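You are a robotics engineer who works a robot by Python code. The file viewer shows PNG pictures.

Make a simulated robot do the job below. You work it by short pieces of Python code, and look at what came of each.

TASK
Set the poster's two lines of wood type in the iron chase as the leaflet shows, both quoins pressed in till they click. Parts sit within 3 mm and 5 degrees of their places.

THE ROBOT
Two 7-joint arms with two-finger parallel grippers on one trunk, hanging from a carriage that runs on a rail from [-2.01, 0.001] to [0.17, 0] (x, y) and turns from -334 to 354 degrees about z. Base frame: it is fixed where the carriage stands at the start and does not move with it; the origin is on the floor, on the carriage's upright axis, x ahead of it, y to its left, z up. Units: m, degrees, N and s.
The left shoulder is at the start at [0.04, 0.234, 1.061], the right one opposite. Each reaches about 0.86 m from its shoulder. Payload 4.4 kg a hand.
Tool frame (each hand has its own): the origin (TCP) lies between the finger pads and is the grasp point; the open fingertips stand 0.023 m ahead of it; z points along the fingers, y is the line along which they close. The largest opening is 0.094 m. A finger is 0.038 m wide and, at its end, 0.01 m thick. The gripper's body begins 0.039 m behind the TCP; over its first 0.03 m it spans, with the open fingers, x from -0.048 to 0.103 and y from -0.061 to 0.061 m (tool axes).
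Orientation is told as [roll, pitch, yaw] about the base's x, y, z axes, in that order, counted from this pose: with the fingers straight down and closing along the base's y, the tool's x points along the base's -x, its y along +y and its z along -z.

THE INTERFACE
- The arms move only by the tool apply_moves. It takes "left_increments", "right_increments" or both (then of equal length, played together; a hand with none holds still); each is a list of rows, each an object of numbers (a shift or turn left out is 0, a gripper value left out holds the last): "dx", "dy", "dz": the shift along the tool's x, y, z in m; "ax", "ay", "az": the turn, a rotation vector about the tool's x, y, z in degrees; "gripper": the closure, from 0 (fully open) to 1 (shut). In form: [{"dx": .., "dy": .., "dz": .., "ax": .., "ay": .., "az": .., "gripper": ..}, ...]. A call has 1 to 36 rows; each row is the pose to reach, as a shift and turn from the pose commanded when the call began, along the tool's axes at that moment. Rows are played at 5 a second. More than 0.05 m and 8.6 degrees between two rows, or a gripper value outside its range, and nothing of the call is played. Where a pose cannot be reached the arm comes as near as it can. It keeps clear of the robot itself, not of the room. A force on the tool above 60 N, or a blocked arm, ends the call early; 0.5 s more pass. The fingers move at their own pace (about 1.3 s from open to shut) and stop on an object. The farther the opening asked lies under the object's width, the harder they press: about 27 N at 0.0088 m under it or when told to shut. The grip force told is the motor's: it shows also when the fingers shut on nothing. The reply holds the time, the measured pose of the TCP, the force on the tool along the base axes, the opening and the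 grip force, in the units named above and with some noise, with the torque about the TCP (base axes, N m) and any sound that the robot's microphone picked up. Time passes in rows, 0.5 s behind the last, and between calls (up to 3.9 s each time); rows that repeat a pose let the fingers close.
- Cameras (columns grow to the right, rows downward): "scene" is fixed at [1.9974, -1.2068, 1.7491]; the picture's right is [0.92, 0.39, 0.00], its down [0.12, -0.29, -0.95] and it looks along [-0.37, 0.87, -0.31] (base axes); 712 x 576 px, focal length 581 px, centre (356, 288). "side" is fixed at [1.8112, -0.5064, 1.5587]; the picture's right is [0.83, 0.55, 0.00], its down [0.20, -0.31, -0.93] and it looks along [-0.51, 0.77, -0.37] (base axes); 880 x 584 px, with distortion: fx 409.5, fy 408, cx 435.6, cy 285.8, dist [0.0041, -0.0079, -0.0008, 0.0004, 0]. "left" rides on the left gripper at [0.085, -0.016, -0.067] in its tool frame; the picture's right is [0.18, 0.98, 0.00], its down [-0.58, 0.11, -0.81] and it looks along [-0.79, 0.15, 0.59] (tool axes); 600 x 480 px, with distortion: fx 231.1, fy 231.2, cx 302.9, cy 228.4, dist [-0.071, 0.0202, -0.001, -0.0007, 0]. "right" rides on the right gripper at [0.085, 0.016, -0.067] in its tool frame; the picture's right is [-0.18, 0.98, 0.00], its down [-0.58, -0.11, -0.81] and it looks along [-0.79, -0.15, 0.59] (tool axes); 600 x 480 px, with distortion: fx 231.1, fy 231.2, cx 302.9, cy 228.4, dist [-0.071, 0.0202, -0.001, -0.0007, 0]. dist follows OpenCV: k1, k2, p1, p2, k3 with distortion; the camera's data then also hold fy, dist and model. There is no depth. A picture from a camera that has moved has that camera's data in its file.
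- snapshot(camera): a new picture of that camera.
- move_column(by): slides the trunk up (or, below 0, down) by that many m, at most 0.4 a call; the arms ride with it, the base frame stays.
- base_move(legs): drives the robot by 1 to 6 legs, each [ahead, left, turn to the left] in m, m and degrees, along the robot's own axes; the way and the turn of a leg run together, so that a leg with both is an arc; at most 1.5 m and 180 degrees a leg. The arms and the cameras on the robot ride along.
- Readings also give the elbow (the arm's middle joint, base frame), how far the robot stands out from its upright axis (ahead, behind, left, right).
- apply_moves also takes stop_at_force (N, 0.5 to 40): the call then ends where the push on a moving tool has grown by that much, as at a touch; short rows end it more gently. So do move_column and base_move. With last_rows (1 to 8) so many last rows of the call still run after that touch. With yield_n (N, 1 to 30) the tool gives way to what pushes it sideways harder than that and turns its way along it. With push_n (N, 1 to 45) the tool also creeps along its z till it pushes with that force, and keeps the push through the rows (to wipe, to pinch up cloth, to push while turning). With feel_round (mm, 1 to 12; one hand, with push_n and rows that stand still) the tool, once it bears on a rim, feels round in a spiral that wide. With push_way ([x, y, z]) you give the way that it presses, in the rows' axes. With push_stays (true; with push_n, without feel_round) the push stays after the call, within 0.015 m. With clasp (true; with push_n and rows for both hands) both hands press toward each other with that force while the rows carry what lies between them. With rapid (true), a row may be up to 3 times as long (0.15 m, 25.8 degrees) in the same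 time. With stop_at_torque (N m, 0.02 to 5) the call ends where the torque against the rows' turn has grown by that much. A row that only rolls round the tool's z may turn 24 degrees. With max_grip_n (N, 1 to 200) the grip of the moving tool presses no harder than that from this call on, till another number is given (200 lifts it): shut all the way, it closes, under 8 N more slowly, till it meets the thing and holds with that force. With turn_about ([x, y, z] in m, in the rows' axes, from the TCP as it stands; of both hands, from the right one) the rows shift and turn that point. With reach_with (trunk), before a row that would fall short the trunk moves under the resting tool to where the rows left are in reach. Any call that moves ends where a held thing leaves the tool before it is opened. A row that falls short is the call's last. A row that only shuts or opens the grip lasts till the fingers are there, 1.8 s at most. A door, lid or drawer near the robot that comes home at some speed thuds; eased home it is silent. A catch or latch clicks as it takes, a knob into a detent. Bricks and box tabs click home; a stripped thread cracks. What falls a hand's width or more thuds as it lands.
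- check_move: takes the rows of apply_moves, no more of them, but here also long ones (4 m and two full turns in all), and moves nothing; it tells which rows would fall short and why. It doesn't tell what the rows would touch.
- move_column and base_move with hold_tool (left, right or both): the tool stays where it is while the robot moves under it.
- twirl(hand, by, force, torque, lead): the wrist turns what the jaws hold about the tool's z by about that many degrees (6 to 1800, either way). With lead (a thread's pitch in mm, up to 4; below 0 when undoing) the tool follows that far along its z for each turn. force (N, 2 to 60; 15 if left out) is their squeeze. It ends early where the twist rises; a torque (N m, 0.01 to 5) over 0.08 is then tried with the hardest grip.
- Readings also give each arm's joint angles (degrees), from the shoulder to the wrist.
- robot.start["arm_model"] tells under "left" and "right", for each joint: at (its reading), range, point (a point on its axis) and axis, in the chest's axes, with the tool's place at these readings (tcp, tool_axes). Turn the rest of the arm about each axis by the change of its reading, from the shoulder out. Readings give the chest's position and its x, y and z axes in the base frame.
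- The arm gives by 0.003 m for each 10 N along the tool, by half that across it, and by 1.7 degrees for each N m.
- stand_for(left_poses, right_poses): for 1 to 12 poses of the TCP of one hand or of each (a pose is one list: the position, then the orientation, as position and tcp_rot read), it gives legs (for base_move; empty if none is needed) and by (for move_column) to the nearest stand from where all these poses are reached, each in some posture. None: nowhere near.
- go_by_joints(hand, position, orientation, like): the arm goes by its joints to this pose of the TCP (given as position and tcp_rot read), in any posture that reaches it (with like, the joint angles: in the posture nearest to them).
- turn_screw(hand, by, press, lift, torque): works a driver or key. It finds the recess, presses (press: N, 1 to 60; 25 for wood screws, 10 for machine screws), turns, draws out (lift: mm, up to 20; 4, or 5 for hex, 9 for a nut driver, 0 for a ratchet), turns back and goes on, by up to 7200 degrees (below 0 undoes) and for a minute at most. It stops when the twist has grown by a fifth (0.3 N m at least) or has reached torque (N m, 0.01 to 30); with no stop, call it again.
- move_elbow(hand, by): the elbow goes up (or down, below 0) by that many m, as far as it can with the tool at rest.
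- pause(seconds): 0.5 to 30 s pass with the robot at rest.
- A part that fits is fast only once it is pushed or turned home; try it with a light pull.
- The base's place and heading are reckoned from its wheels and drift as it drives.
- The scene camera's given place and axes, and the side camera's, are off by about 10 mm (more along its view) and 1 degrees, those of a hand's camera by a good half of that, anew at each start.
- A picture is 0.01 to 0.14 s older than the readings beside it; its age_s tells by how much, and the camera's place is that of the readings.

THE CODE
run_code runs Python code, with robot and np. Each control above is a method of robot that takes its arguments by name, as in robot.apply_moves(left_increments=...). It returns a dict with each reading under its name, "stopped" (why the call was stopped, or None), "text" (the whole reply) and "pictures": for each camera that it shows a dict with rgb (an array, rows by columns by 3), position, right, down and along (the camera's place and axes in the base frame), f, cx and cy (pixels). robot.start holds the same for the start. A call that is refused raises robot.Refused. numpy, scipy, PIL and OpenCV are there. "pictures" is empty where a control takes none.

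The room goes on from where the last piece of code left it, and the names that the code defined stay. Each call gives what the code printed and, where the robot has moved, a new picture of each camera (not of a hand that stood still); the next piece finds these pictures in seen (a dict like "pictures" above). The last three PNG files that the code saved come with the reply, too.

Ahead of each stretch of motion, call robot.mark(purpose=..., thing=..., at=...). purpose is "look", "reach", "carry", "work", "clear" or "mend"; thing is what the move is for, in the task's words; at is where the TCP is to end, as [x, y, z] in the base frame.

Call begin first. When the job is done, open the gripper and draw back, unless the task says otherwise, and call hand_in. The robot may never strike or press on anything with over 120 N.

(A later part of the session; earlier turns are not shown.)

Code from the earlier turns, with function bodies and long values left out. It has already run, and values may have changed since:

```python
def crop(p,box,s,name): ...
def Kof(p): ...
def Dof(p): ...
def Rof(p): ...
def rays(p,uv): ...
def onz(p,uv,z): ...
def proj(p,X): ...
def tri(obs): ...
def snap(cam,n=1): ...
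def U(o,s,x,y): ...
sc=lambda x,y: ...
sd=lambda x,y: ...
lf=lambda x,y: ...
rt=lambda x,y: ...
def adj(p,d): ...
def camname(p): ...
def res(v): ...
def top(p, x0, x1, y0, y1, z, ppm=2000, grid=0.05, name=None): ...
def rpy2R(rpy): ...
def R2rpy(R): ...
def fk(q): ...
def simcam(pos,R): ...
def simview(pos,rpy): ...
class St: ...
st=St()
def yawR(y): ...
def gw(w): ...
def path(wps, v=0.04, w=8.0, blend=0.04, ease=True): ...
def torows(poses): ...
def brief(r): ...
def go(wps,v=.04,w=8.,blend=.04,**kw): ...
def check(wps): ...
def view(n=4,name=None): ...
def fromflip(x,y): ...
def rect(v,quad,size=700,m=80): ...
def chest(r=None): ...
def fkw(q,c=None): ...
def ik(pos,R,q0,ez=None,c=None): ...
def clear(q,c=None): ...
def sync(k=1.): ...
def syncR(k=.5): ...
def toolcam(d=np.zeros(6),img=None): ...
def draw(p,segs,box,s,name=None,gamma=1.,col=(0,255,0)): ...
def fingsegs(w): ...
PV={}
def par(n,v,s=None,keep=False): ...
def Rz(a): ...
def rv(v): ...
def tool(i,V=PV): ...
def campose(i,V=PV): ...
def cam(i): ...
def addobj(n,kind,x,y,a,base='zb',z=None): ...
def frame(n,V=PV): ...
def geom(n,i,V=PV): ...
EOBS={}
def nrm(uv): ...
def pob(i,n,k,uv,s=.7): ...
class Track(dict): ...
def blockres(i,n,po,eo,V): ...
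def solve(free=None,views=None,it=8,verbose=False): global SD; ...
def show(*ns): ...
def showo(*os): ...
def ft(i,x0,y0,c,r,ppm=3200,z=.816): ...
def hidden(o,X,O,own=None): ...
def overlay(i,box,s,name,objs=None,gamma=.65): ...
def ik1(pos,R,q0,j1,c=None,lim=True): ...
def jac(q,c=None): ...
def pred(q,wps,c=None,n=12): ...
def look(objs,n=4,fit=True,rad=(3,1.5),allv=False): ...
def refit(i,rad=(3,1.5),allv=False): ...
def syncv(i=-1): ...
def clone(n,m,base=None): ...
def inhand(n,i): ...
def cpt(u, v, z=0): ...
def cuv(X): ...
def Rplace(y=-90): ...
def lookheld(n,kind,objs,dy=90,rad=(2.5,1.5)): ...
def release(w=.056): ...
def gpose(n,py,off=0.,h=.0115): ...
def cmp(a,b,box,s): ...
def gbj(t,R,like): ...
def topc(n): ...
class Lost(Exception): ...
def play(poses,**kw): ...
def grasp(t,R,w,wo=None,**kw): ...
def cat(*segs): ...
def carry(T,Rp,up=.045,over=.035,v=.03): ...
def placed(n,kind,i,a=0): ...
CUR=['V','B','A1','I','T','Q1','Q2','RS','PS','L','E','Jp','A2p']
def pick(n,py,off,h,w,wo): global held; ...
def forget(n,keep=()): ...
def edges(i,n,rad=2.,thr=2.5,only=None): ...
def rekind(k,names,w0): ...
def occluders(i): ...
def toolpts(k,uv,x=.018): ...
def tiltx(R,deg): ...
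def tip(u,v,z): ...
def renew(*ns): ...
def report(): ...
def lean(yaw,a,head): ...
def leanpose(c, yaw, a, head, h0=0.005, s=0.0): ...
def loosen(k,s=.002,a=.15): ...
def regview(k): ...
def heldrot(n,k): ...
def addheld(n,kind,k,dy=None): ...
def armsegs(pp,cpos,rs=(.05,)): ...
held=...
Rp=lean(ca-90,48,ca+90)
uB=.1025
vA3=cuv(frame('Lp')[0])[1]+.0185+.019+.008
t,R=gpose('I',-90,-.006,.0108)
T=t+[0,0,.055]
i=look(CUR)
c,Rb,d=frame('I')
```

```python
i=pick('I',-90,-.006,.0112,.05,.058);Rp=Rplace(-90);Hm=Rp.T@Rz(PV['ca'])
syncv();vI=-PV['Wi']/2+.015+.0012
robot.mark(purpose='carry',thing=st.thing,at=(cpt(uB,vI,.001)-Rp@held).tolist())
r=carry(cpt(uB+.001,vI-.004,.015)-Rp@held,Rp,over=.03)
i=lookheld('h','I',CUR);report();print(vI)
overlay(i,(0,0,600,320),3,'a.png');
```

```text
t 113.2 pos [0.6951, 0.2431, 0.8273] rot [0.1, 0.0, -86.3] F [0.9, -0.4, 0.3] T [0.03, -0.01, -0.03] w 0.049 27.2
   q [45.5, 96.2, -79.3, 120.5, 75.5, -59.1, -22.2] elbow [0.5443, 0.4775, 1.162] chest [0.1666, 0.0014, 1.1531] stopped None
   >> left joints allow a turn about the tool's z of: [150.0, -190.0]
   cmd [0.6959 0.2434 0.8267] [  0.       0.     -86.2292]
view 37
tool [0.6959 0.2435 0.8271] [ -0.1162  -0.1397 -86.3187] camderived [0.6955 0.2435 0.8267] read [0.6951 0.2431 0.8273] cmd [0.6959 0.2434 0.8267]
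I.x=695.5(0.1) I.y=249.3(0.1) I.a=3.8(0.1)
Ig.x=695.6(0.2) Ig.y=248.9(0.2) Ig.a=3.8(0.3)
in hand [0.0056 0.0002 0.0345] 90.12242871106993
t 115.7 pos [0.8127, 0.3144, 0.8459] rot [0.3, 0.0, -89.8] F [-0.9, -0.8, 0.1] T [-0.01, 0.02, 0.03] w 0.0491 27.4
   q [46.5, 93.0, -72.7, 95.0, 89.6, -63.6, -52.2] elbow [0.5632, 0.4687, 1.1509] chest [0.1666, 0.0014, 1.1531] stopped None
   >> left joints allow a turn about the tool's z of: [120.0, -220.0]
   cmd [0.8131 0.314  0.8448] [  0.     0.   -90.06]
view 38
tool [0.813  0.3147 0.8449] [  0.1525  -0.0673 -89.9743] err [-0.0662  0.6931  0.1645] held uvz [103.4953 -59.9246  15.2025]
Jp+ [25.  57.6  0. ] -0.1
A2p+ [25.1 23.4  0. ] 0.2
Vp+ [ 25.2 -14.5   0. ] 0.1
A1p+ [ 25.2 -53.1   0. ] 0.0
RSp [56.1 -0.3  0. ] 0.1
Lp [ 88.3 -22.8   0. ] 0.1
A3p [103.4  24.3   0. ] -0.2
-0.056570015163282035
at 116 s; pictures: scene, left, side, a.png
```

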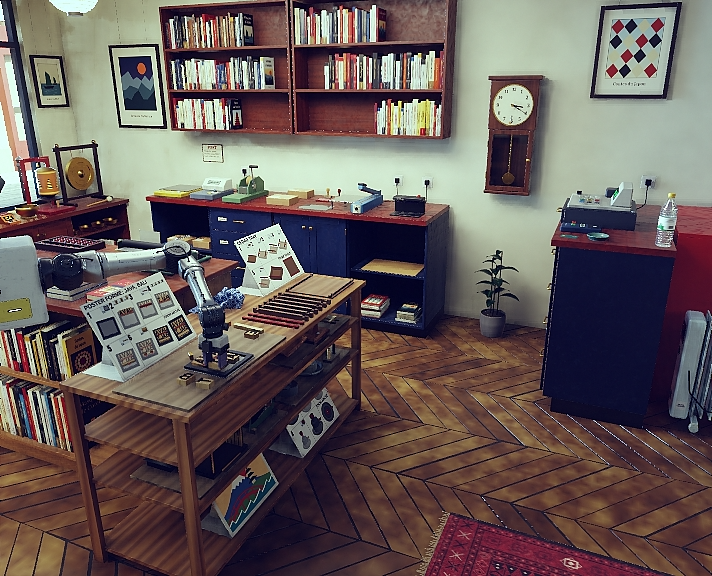

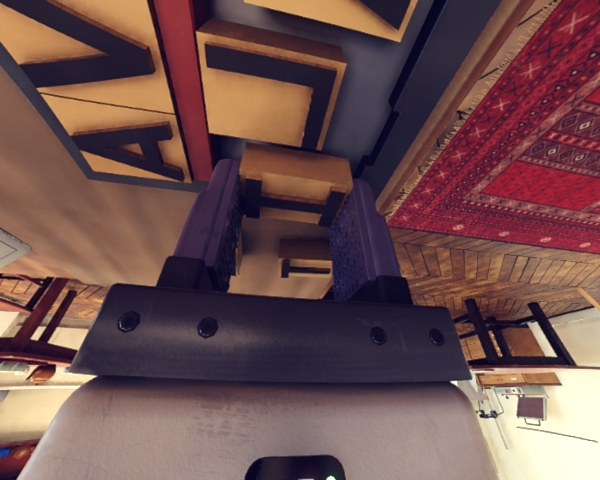

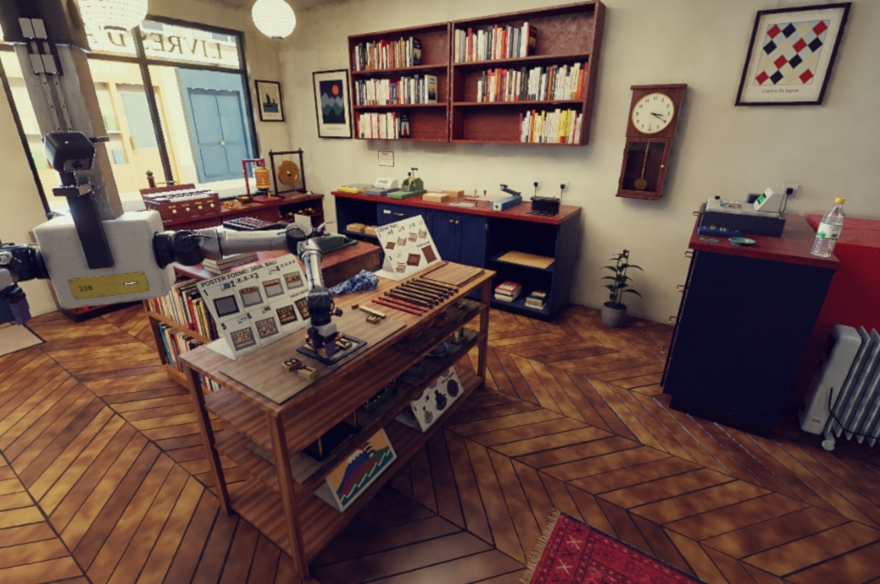

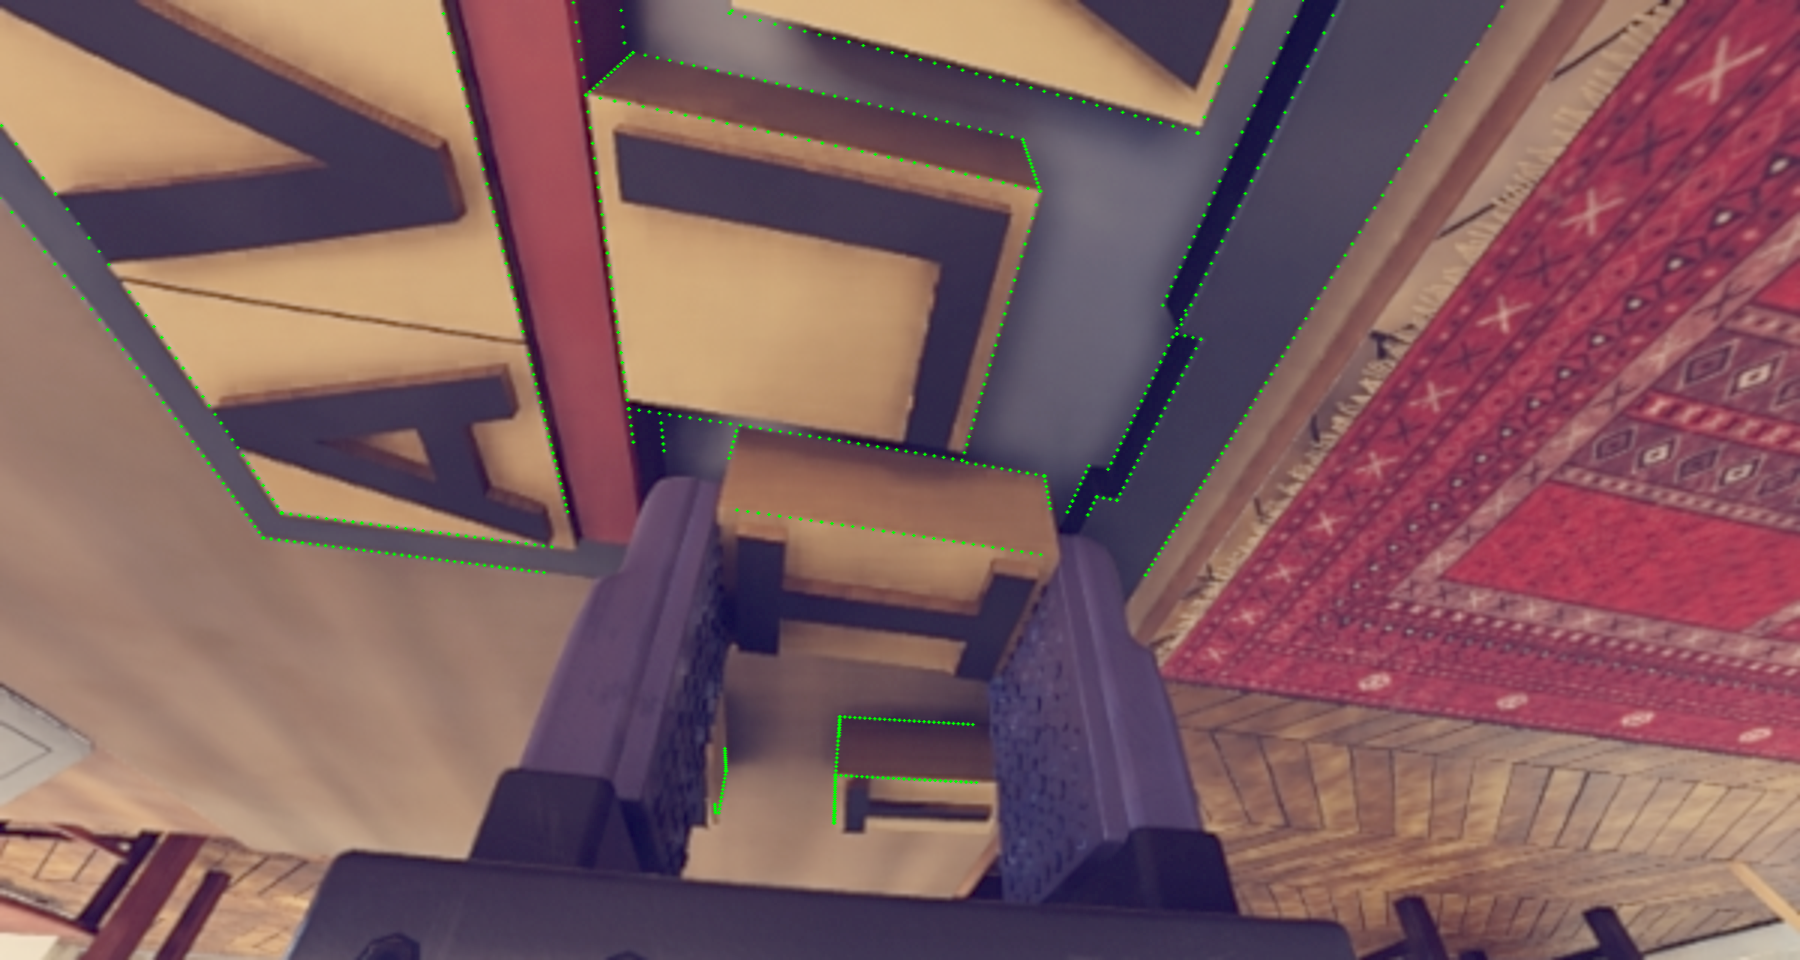

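```python
syncv()
r=go([(cpt(uB,-.0563,.013)-Rp@held,Rp,None),(cpt(uB,-.0563,.006)-Rp@held,Rp,None),(cpt(uB,-.0568,.0005)-Rp@held,None,None)],v=.0035,blend=.001,stop_at_force=4)
par('wL',.036,.0002);par('wB',.04,.0003)
i=lookheld('h','I',CUR);report()
overlay(i,(100,0,500,300),3,'a.png');
```

```text
t 117.2 pos [0.8117, 0.3177, 0.8311] rot [0.3, 0.0, -89.8] F [-0.2, -0.2, -0.7] T [0.02, 0.0, 0.0] w 0.0491 26.9
   q [45.3, 92.2, -73.7, 94.0, 89.4, -61.4, -52.6] elbow [0.5636, 0.4661, 1.1462] chest [0.1666, 0.0013, 1.1531] stopped None
   >> left joints allow a turn about the tool's z of: [120.0, -220.0]
   cmd [0.8121 0.3178 0.8302] [  0.     0.   -90.06]
view 39
tool [0.812  0.3189 0.8302] [  0.1891  -0.0832 -89.8425] err [-0.134   1.1282 -0.0162] held uvz [102.4572 -55.7241   0.4261]
Jp+ [25.  57.6  0. ] -0.1
A2p+ [25.1 23.4  0. ] 0.2
Vp+ [ 25.1 -14.5   0. ] 0.1
A1p+ [ 25.2 -53.    0. ] 0.1
RSp [56.1 -0.3  0. ] 0.1
Lp [ 88.2 -22.8   0. ] 0.1
A3p [103.4  24.2   0. ] -0.1
at 117 s; pictures: scene, left, side, a.png
```

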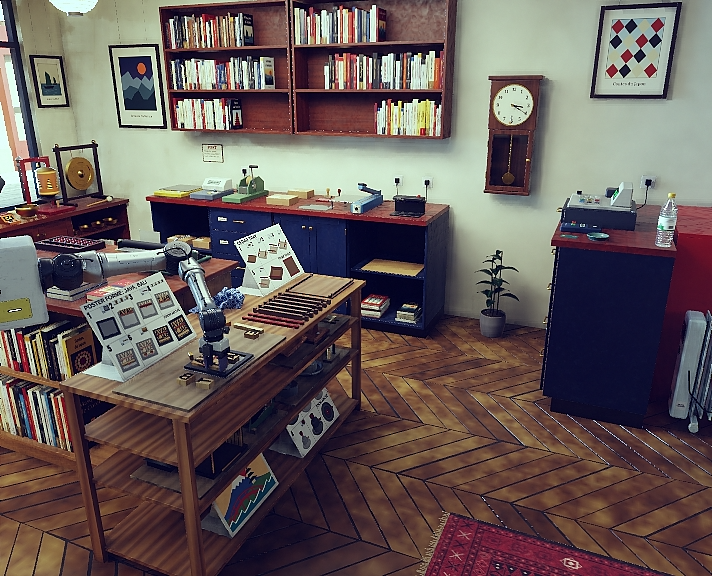

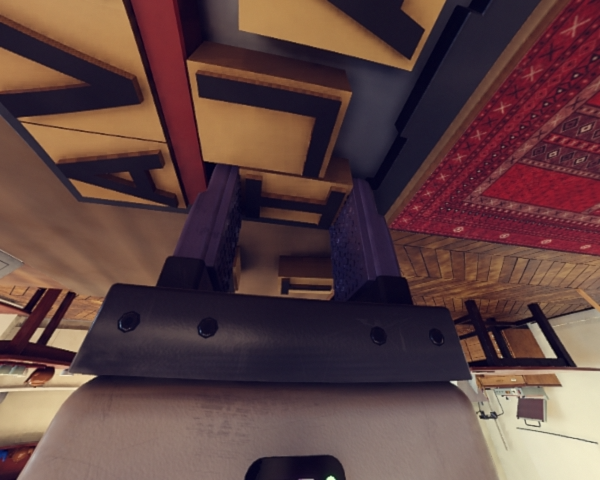

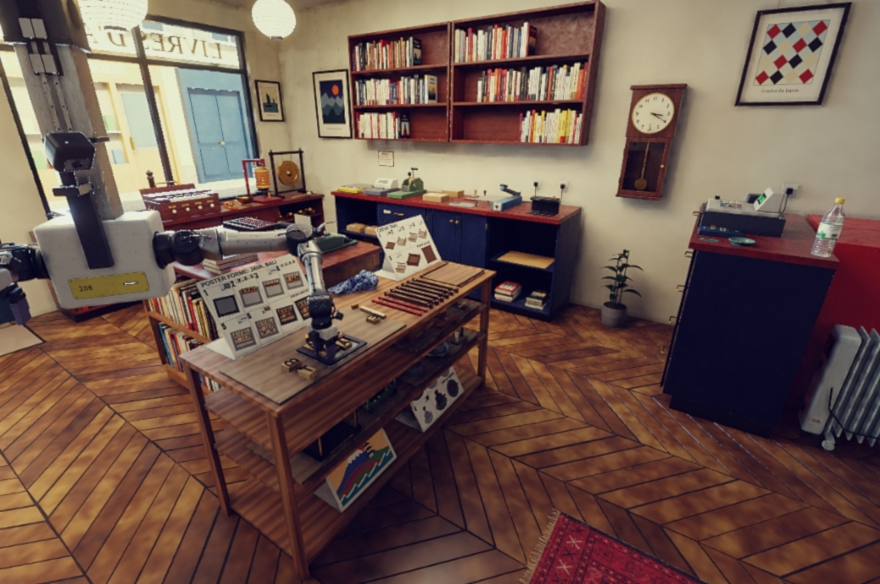

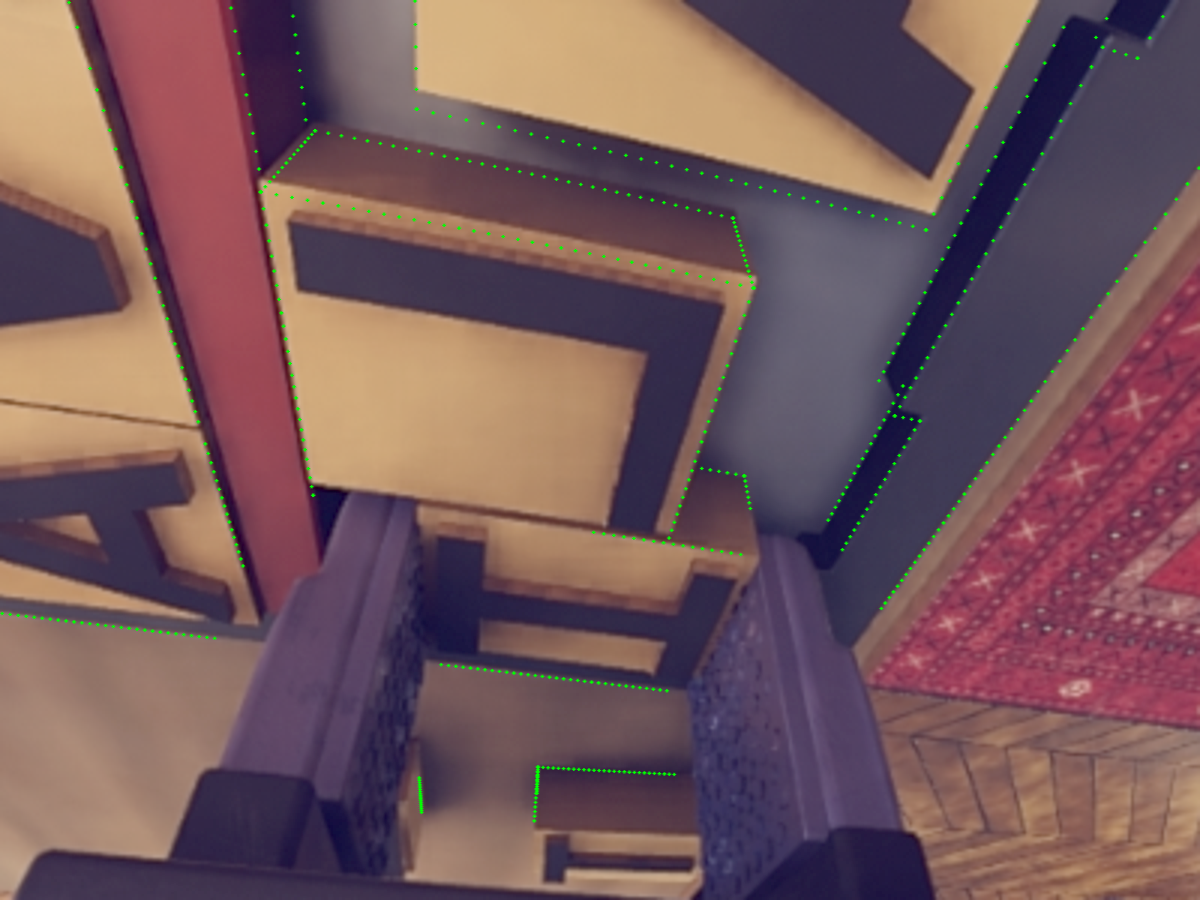

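```python
def dropview(k):
    for key in list(EOBS):
        if key[0]==k: del EOBS[key]
syncv();placed('Ip','I',i);PV['Ip.y']-=.001;CUR.append('Ip');dropview(i);release(.055)
t,R=gpose('B',-90,.001,.011);T=t+[0,0,.055]
st.thing='wood type B';robot.mark(purpose='reach',thing=st.thing,at=t.tolist())
r=play(cat(([(st.p+[0,0,.016],None,None)],dict(v=.016)),([(st.p+[0,0,.045],None,gw(.056)),(T,R,gw(.061))],dict(v=.035,blend=.015))))
i=look(CUR);showo('B');report()
overlay(i,(0,0,600,320),2.5,'a.png');
```

```text
t 118.0 pos [0.8115, 0.3179, 0.831] rot [0.1, 0.3, -89.9] F [0.4, 0.3, -0.7] T [-0.01, 0.01, -0.02] w 0.0549 0.0
   q [45.3, 92.1, -73.7, 94.0, 89.2, -61.7, -52.4] elbow [0.5632, 0.4629, 1.1498] chest [0.1666, 0.0014, 1.1531] stopped None
   >> left_mean force: [-0.09, -0.09, -0.07]
   >> left joints allow a turn about the tool's z of: [120.0, -220.0]
   cmd [0.812  0.3189 0.8302] [  0.1891  -0.0832 -89.8425]
t 121.5 pos [0.7598, 0.2137, 0.881] rot [-0.4, 0.0, 179.9] F [-0.5, 0.0, -0.2] T [0.0, -0.01, -0.02] w 0.0609 0.1
   q [46.2, 90.7, -65.0, 112.6, 82.9, -72.7, -121.8] elbow [0.5711, 0.4594, 1.1445] chest [0.1666, 0.0013, 1.1531] stopped None
   >> left joints allow a turn about the tool's z of: [50.0, -290.0]
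   cmd [0.7612 0.2153 0.8815] [  0.       0.     179.8959]
view 40
tool [0.7606 0.2146 0.8811] [ -0.0595  -0.1738 179.9626] camderived [0.7598 0.2135 0.8813] read [0.7598 0.2137 0.881 ] cmd [0.7612 0.2153 0.8815]
B.x=760.3(0.1) B.y=215.3(0.1) B.a=-90.1(0.1)
Jp+ [25.  57.6  0. ] -0.1
A2p+ [25.1 23.4  0. ] 0.1
Vp+ [ 25.2 -14.5   0. ] 0.1
A1p+ [ 25.2 -53.    0. ] 0.0
RSp [56.1 -0.3  0. ] 0.0
Lp [ 88.3 -22.6   0. ] -0.1
A3p [103.4  24.3   0. ] -0.2
Ip [102.4 -56.8   0. ] -0.1
at 121 s; pictures: scene, left, side, a.png
```

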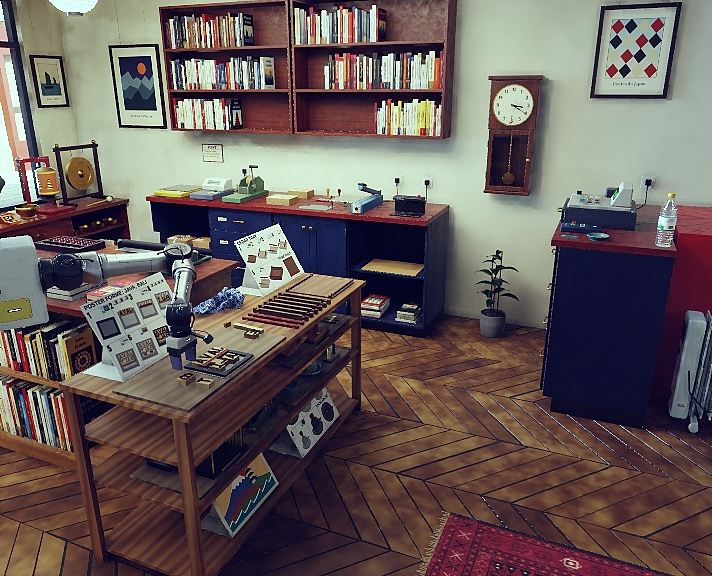

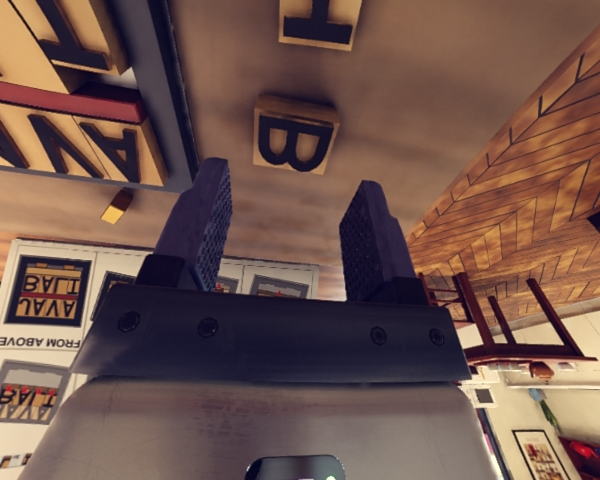

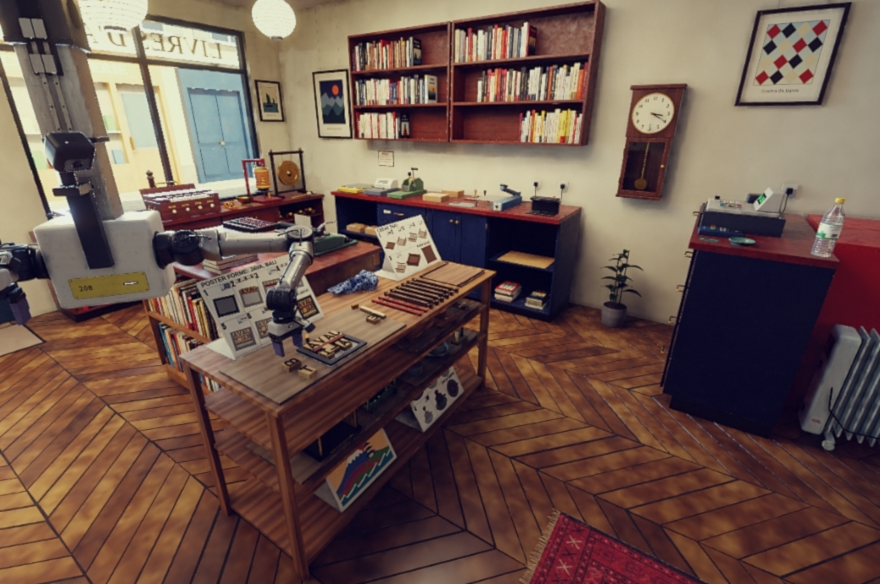

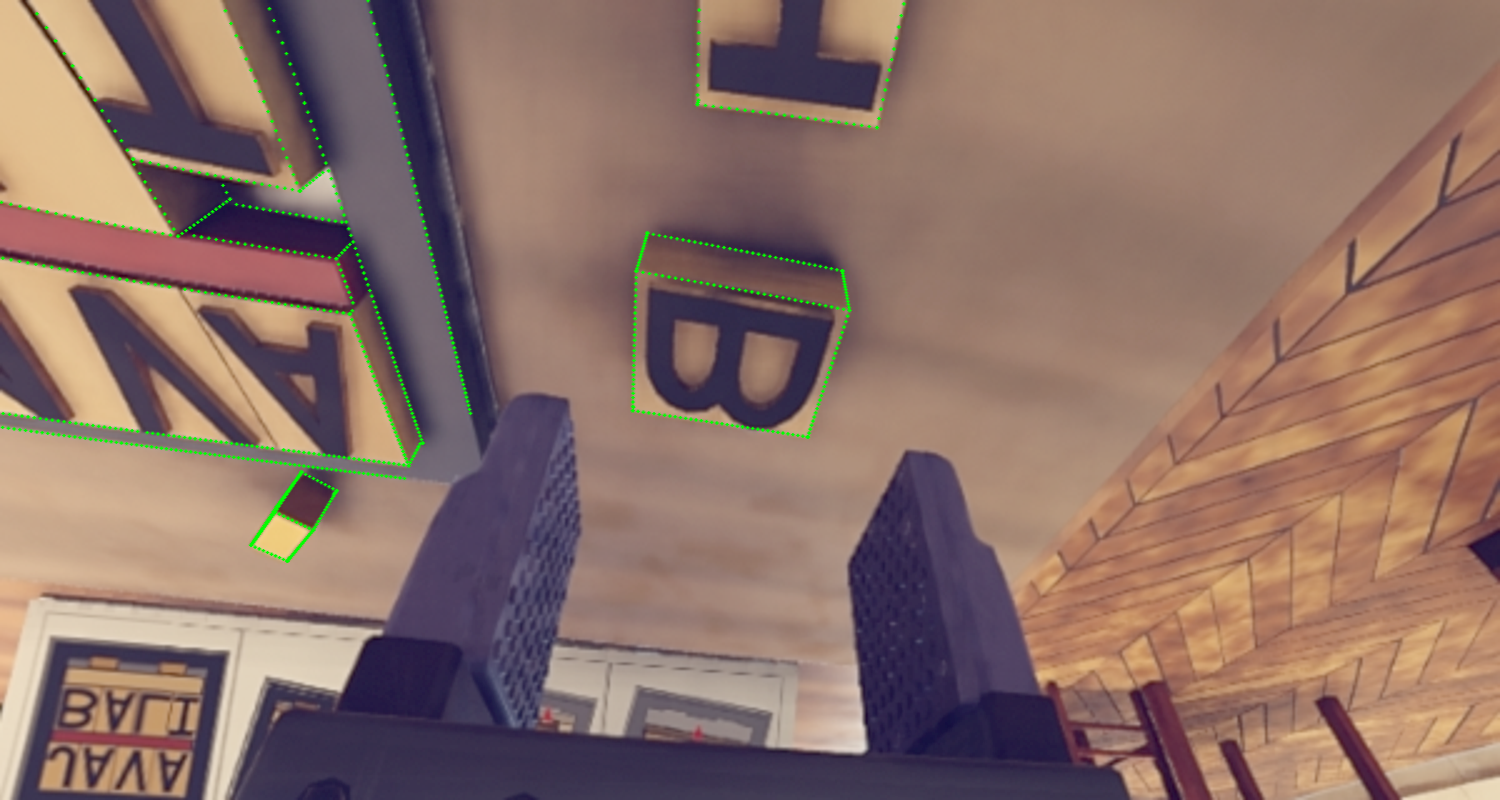

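```python
i=pick('B',-90,.001,.011,.05,.06);Rp=Rplace(-90);Hm=Rp.T@Rz(PV['ca'])
syncv();vB=.0518
robot.mark(purpose='carry',thing=st.thing,at=(cpt(uB,vB,.001)-Rp@held).tolist())
r=carry(cpt(.1034,.069,.016)-Rp@held,Rp,up=.05,over=.032)
i=lookheld('h','B',CUR);report()
overlay(i,(0,0,600,320),3,'a.png');
```

```text
t 123.6 pos [0.7609, 0.2154, 0.8266] rot [-0.3, -0.1, 180.0] F [0.5, 0.1, -0.4] T [0.01, 0.0, 0.03] w 0.0489 26.9
   q [42.0, 87.2, -68.0, 108.8, 78.9, -66.5, -121.4] elbow [0.5807, 0.4477, 1.1289] chest [0.1666, 0.0014, 1.1531] stopped None
   >> left joints allow a turn about the tool's z of: [50.0, -290.0]
   cmd [0.7613 0.2153 0.8265] [  0.       0.     179.9329]
view 41
tool [0.7612 0.2156 0.8261] [ -0.2307  -0.1285 179.9459] camderived [0.7614 0.2157 0.8277] read [0.7609 0.2154 0.8266] cmd [0.7613 0.2153 0.8265]
B.x=760.3(0.1) B.y=215.3(0.1) B.a=-90.1(0.1)
Bg.x=760.6(0.2) Bg.y=215.4(0.2) Bg.a=-90.0(0.3)
in hand [-0.0005  0.0003  0.0336] -269.9292641913339
t 127.5 pos [0.8124, 0.4498, 0.8475] rot [0.3, 0.0, -90.3] F [0.0, -0.2, -0.5] T [-0.02, 0.0, -0.02] w 0.0489 26.8
   q [48.1, 99.4, -82.5, 81.4, 103.0, -57.5, -76.4] elbow [0.5335, 0.4849, 1.1781] chest [0.1665, 0.0014, 1.1535] stopped None
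   >> left joints allow a turn about the tool's z of: [90.0, -250.0]
   cmd [0.8131 0.4496 0.8449] [  0.       0.     -90.0466]
view 42
tool [0.8131 0.4495 0.8465] [  0.3393   0.0085 -90.3205] err [ 0.0222 -0.1148  1.5582] held uvz [103.6153  68.877   17.5773]
Jp+ [25.  57.6  0. ] -0.1
A2p+ [25.1 23.4  0. ] 0.1
Vp+ [ 25.1 -14.5   0. ] 0.1
A1p+ [ 25.2 -53.    0. ] 0.0
RSp [56.1 -0.3  0. ] 0.1
Lp [ 88.2 -22.6   0. ] -0.1
A3p [103.4  24.3   0. ] -0.2
Ip [102.4 -56.6   0. ] 0.0
at 127 s; pictures: scene, left, side, a.png
```

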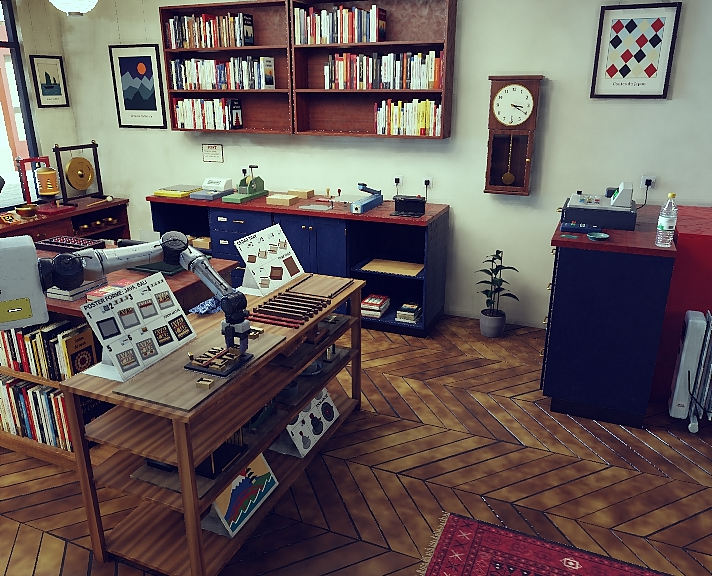

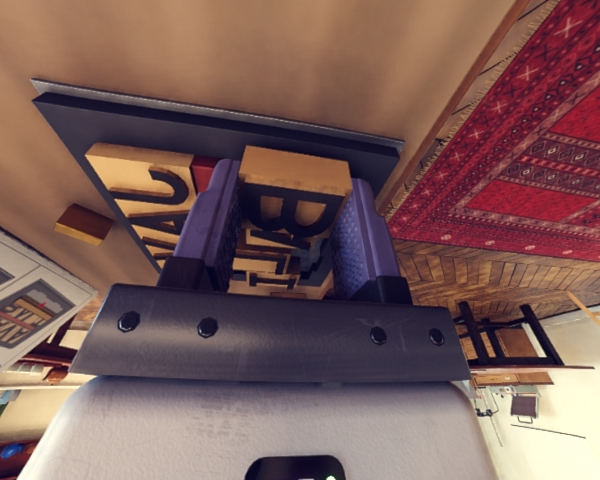

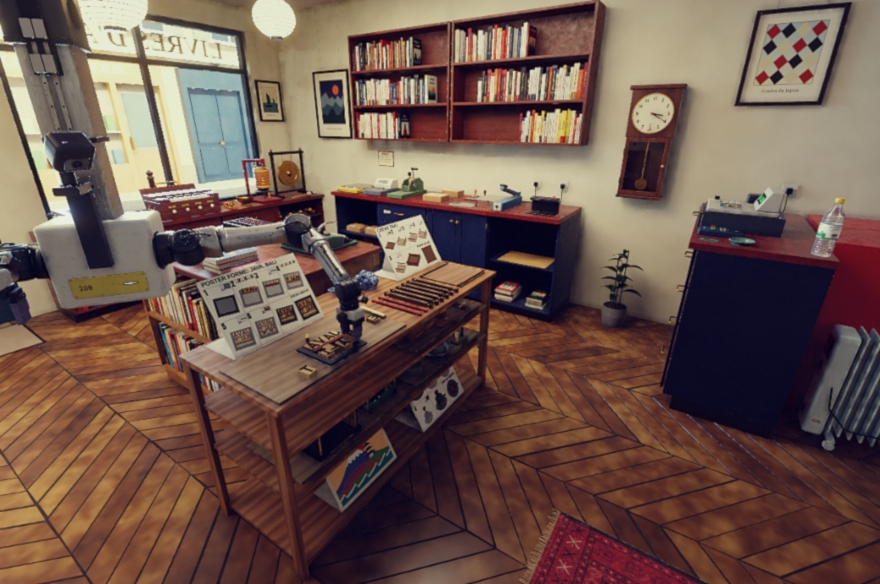

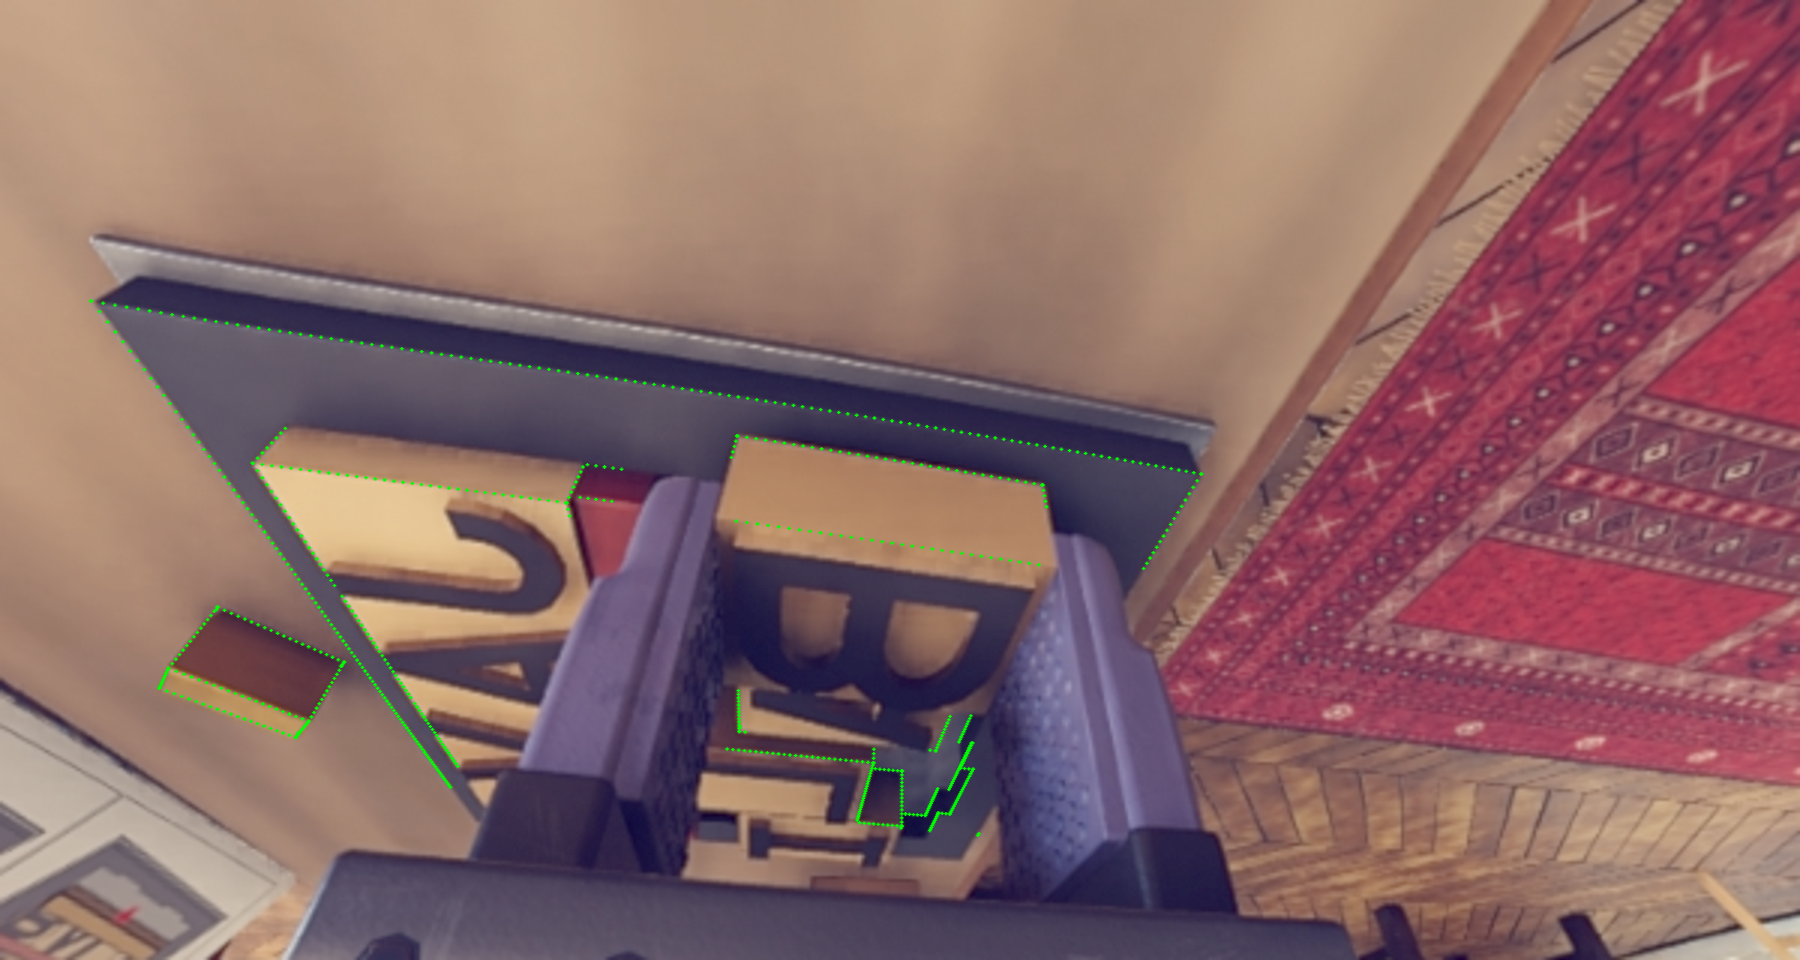

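```python
syncv()
r=go([(cpt(.1032,.066,.0125)-Rp@held,Rp,None),(cpt(.103,.0517,.0125)-Rp@held,Rp,None),(cpt(.103,.0518,.006)-Rp@held,Rp,None),(cpt(.103,.052,.0006)-Rp@held,None,None)],v=.004,blend=.001,stop_at_force=5)
for n,v_ in (('A3p',.0128),('Lp',-.0242),('Ip',-.0573)):
    renew(n);c=cpt(cuv(frame(n)[0])[0],v_);par(n+'+.y',c[1],.0007)
i=lookheld('h','B',CUR);report()
overlay(i,(0,40,480,300),3,'a.png');
```

```text
t 129.8 pos [0.8143, 0.4317, 0.8302] rot [-0.1, -0.2, -89.8] F [-0.2, -0.7, 0.5] T [0.02, 0.0, 0.0] w 0.0489 27.5
   q [47.2, 97.3, -82.6, 81.7, 102.0, -56.3, -73.5] elbow [0.5418, 0.4801, 1.1699] chest [0.1666, 0.0014, 1.1536] stopped None
   >> left joints allow a turn about the tool's z of: [90.0, -240.0]
   cmd [0.8127 0.4326 0.8295] [  0.       0.     -90.0466]
view 43
tool [0.8137 0.4323 0.8297] [ -0.0953  -0.1832 -89.8754] err [ 1.0188 -0.3744  0.2209] held uvz [103.9596  51.5195   0.8184]
Jp+ [24.9 57.6  0. ] -0.0
A2p+ [25.1 23.4  0. ] 0.2
Vp+ [ 25.1 -14.5   0. ] 0.1
A1p+ [ 25.2 -53.    0. ] 0.0
RSp [56.1 -0.3  0. ] 0.1
Lp+ [ 88.  -24.2   0. ] 0.2
A3p+ [103.1  12.8   0. ] -0.5
Ip+ [102.3 -57.3   0. ] 2.3
at 130 s; pictures: scene, left, side, a.png
```

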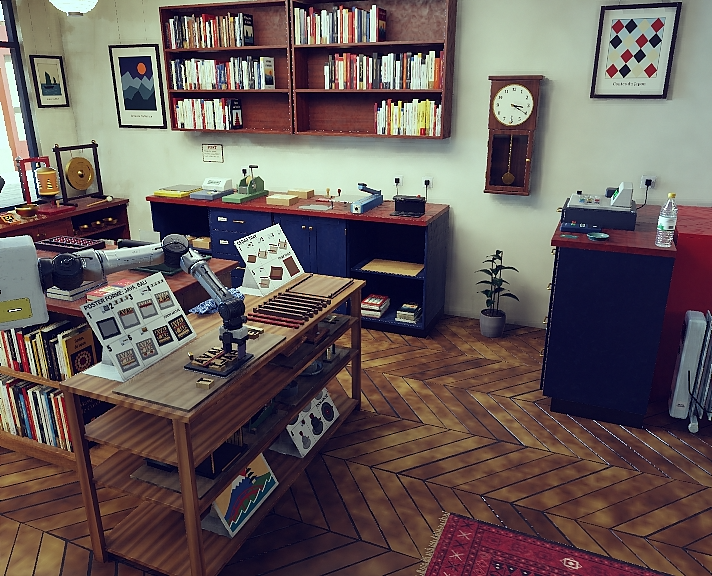

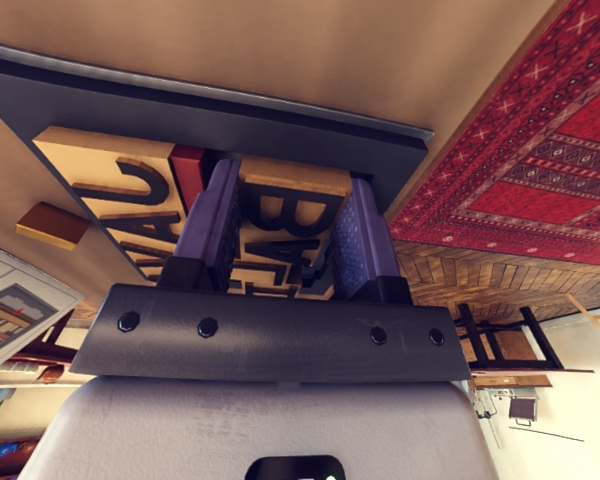

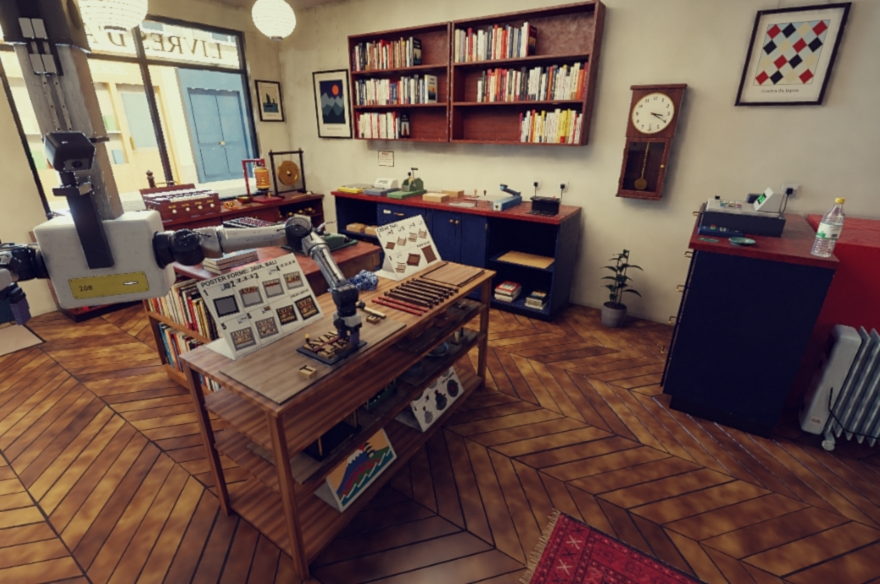

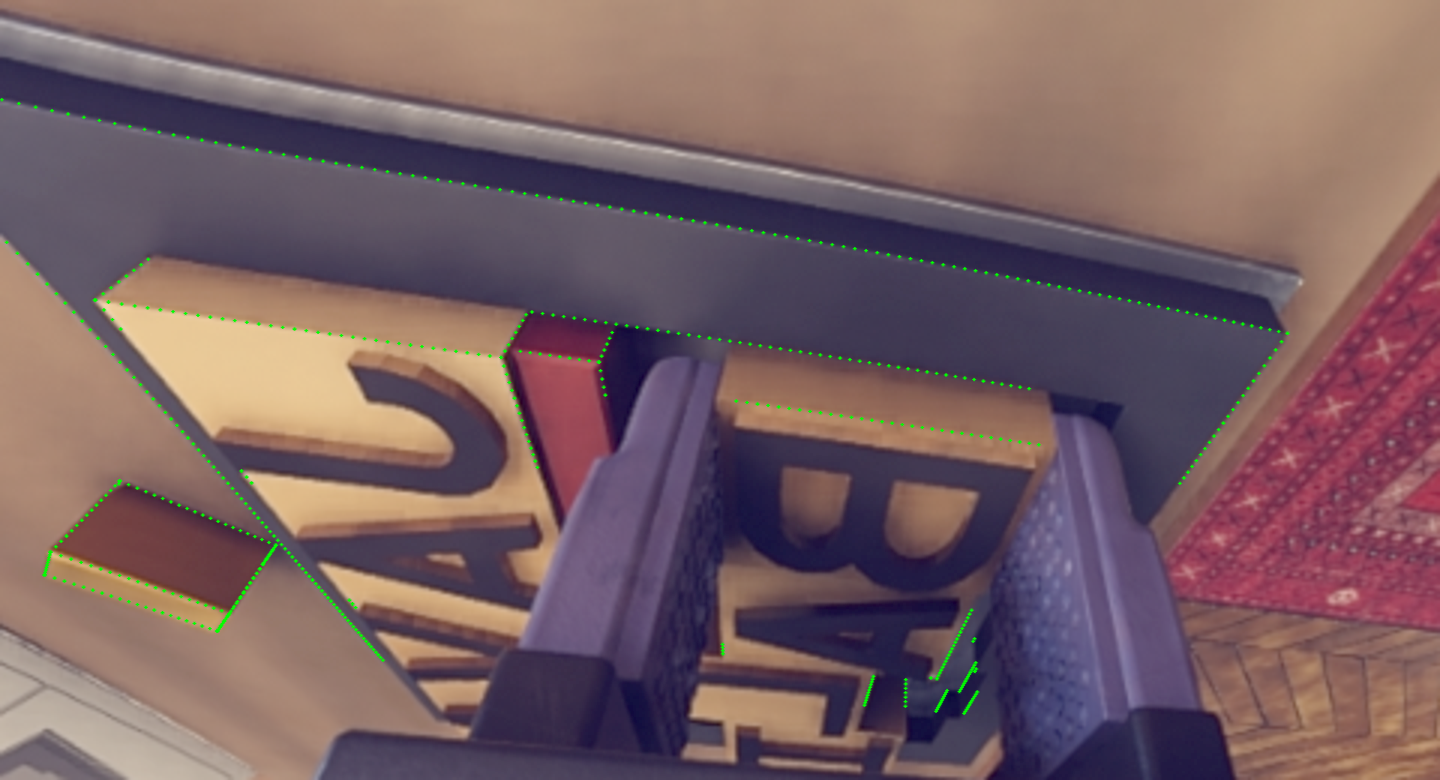

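```python
syncv();placed('Bp','B',i);CUR.append('Bp');release(.055)
robot.mark(purpose='work',thing='second line of wood type',at=tip(.1365,-.057,.012).tolist())
fo=.014+.0104
r=play(cat(([(st.p+[0,0,.02],Rp,None)],dict(v=.012)),([(tip(.160,.032,.034),Rp,gw(.028)),(tip(.159,.032,.0125),None,None)],dict(v=.015,blend=.005))))
r=go([(tip(.1122+fo-.0003,.032,.012),None,None)],v=.004,stop_at_force=4)
r=go([(tip(.160,.025,.014),None,None),(tip(.160,-.057,.0135),None,None),(tip(.156,-.057,.0125),None,None)],v=.025,blend=.006)
r=go([(tip(.1122+fo-.0003,-.057,.012),None,None)],v=.004,stop_at_force=4)
for n in ('A3p+','Lp+','Ip+','Bp'):
    renew(n);c=cpt(.0874,cuv(frame(n)[0])[1]);par(n+'+.x',c[0],.002);par(n+'+.a',PV['ca'],.02)
i=look(CUR);print(cuv(tool(i)[0]));report();overlay(i,(0,0,600,320),3,'a.png');
```

```text
t 130.5 pos [0.8145, 0.4318, 0.8301] rot [-0.1, -0.2, -89.7] F [0.5, 0.1, 0.3] T [0.02, 0.0, 0.02] w 0.0547 0.2
   q [47.2, 97.3, -82.6, 81.7, 101.9, -56.4, -73.5] elbow [0.5431, 0.4811, 1.1678] chest [0.1666, 0.0014, 1.1535] stopped None
   >> left_mean force: [0.26, -0.08, 0.84]
   >> left joints allow a turn about the tool's z of: [90.0, -240.0]
   cmd [0.8137 0.4323 0.8297] [ -0.0953  -0.1832 -89.8754]
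t 133.0 pos [0.8675, 0.4126, 0.8301] rot [0.0, 0.2, -89.9] F [0.9, -0.3, -0.2] T [0.02, -0.03, 0.02] w 0.0275 0.1
   q [48.6, 88.7, -76.6, 70.3, 99.1, -63.6, -75.3] elbow [0.5764, 0.4541, 1.1322] chest [0.1666, 0.0014, 1.1535] stopped None
   >> left joints allow a turn about the tool's z of: [90.0, -240.0]
   cmd [0.8687 0.4121 0.8308] [  0.       0.     -90.0466]
t 134.7 pos [0.8461, 0.4123, 0.8298] rot [0.1, 0.2, -89.9] F [1.5, 0.8, 0.6] T [-0.02, -0.03, -0.02] w 0.0274 0.0
   q [46.9, 92.2, -77.7, 76.6, 99.3, -60.7, -72.5] elbow [0.5597, 0.4685, 1.1453] chest [0.1667, 0.0014, 1.1535] stopped None
   >> left joints allow a turn about the tool's z of: [100.0, -240.0]
   cmd [0.846  0.4121 0.8303] [  0.       0.     -90.0466]
t 136.4 pos [0.8667, 0.322, 0.8298] rot [0.0, 0.3, -89.9] F [-0.3, 0.0, 0.5] T [0.03, 0.02, 0.03] w 0.0275 0.1
   q [49.9, 85.1, -73.2, 80.2, 90.6, -66.8, -60.3] elbow [0.5889, 0.4407, 1.1199] chest [0.1666, 0.0014, 1.1535] stopped None
   >> left joints allow a turn about the tool's z of: [110.0, -230.0]
   cmd [0.8656 0.3231 0.8308] [  0.       0.     -90.0466]
t 138.1 pos [0.8452, 0.3234, 0.8294] rot [0.0, 0.2, -89.9] F [0.0, 0.0, 0.0] T [0.02, 0.0, 0.01] w 0.0274 0.0
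   q [48.4, 88.0, -73.9, 85.2, 90.6, -64.7, -57.7] elbow [0.5799, 0.4516, 1.1303] chest [0.1666, 0.0014, 1.1535] stopped None
   >> left joints allow a turn about the tool's z of: [110.0, -230.0]
   cmd [0.8459 0.3231 0.8303] [  0.       0.     -90.0466]
view 44
tool [0.8457 0.3239 0.8294] [ -0.2006   0.4057 -89.8666] camderived [0.8458 0.3234 0.83  ] read [0.8452 0.3234 0.8294] cmd [0.8459 0.3231 0.8303]
[ 0.1361 -0.0562  0.0341]
Jp+ [24.9 57.6  0. ] -0.0
A2p+ [25.  23.4  0. ] 0.2
Vp+ [ 25.1 -14.5   0. ] 0.0
A1p+ [ 25.2 -53.1   0. ] 0.0
RSp [56.  -0.3  0. ] 0.1
Lp++ [ 86.6 -24.2   0. ] 0.4
A3p++ [86.7 12.8  0. ] 0.1
Ip++ [ 86.7 -57.3   0. ] 0.9
Bp+ [87.4 51.5  0. ] 0.0
at 138 s; pictures: scene, left, side, a.png
```

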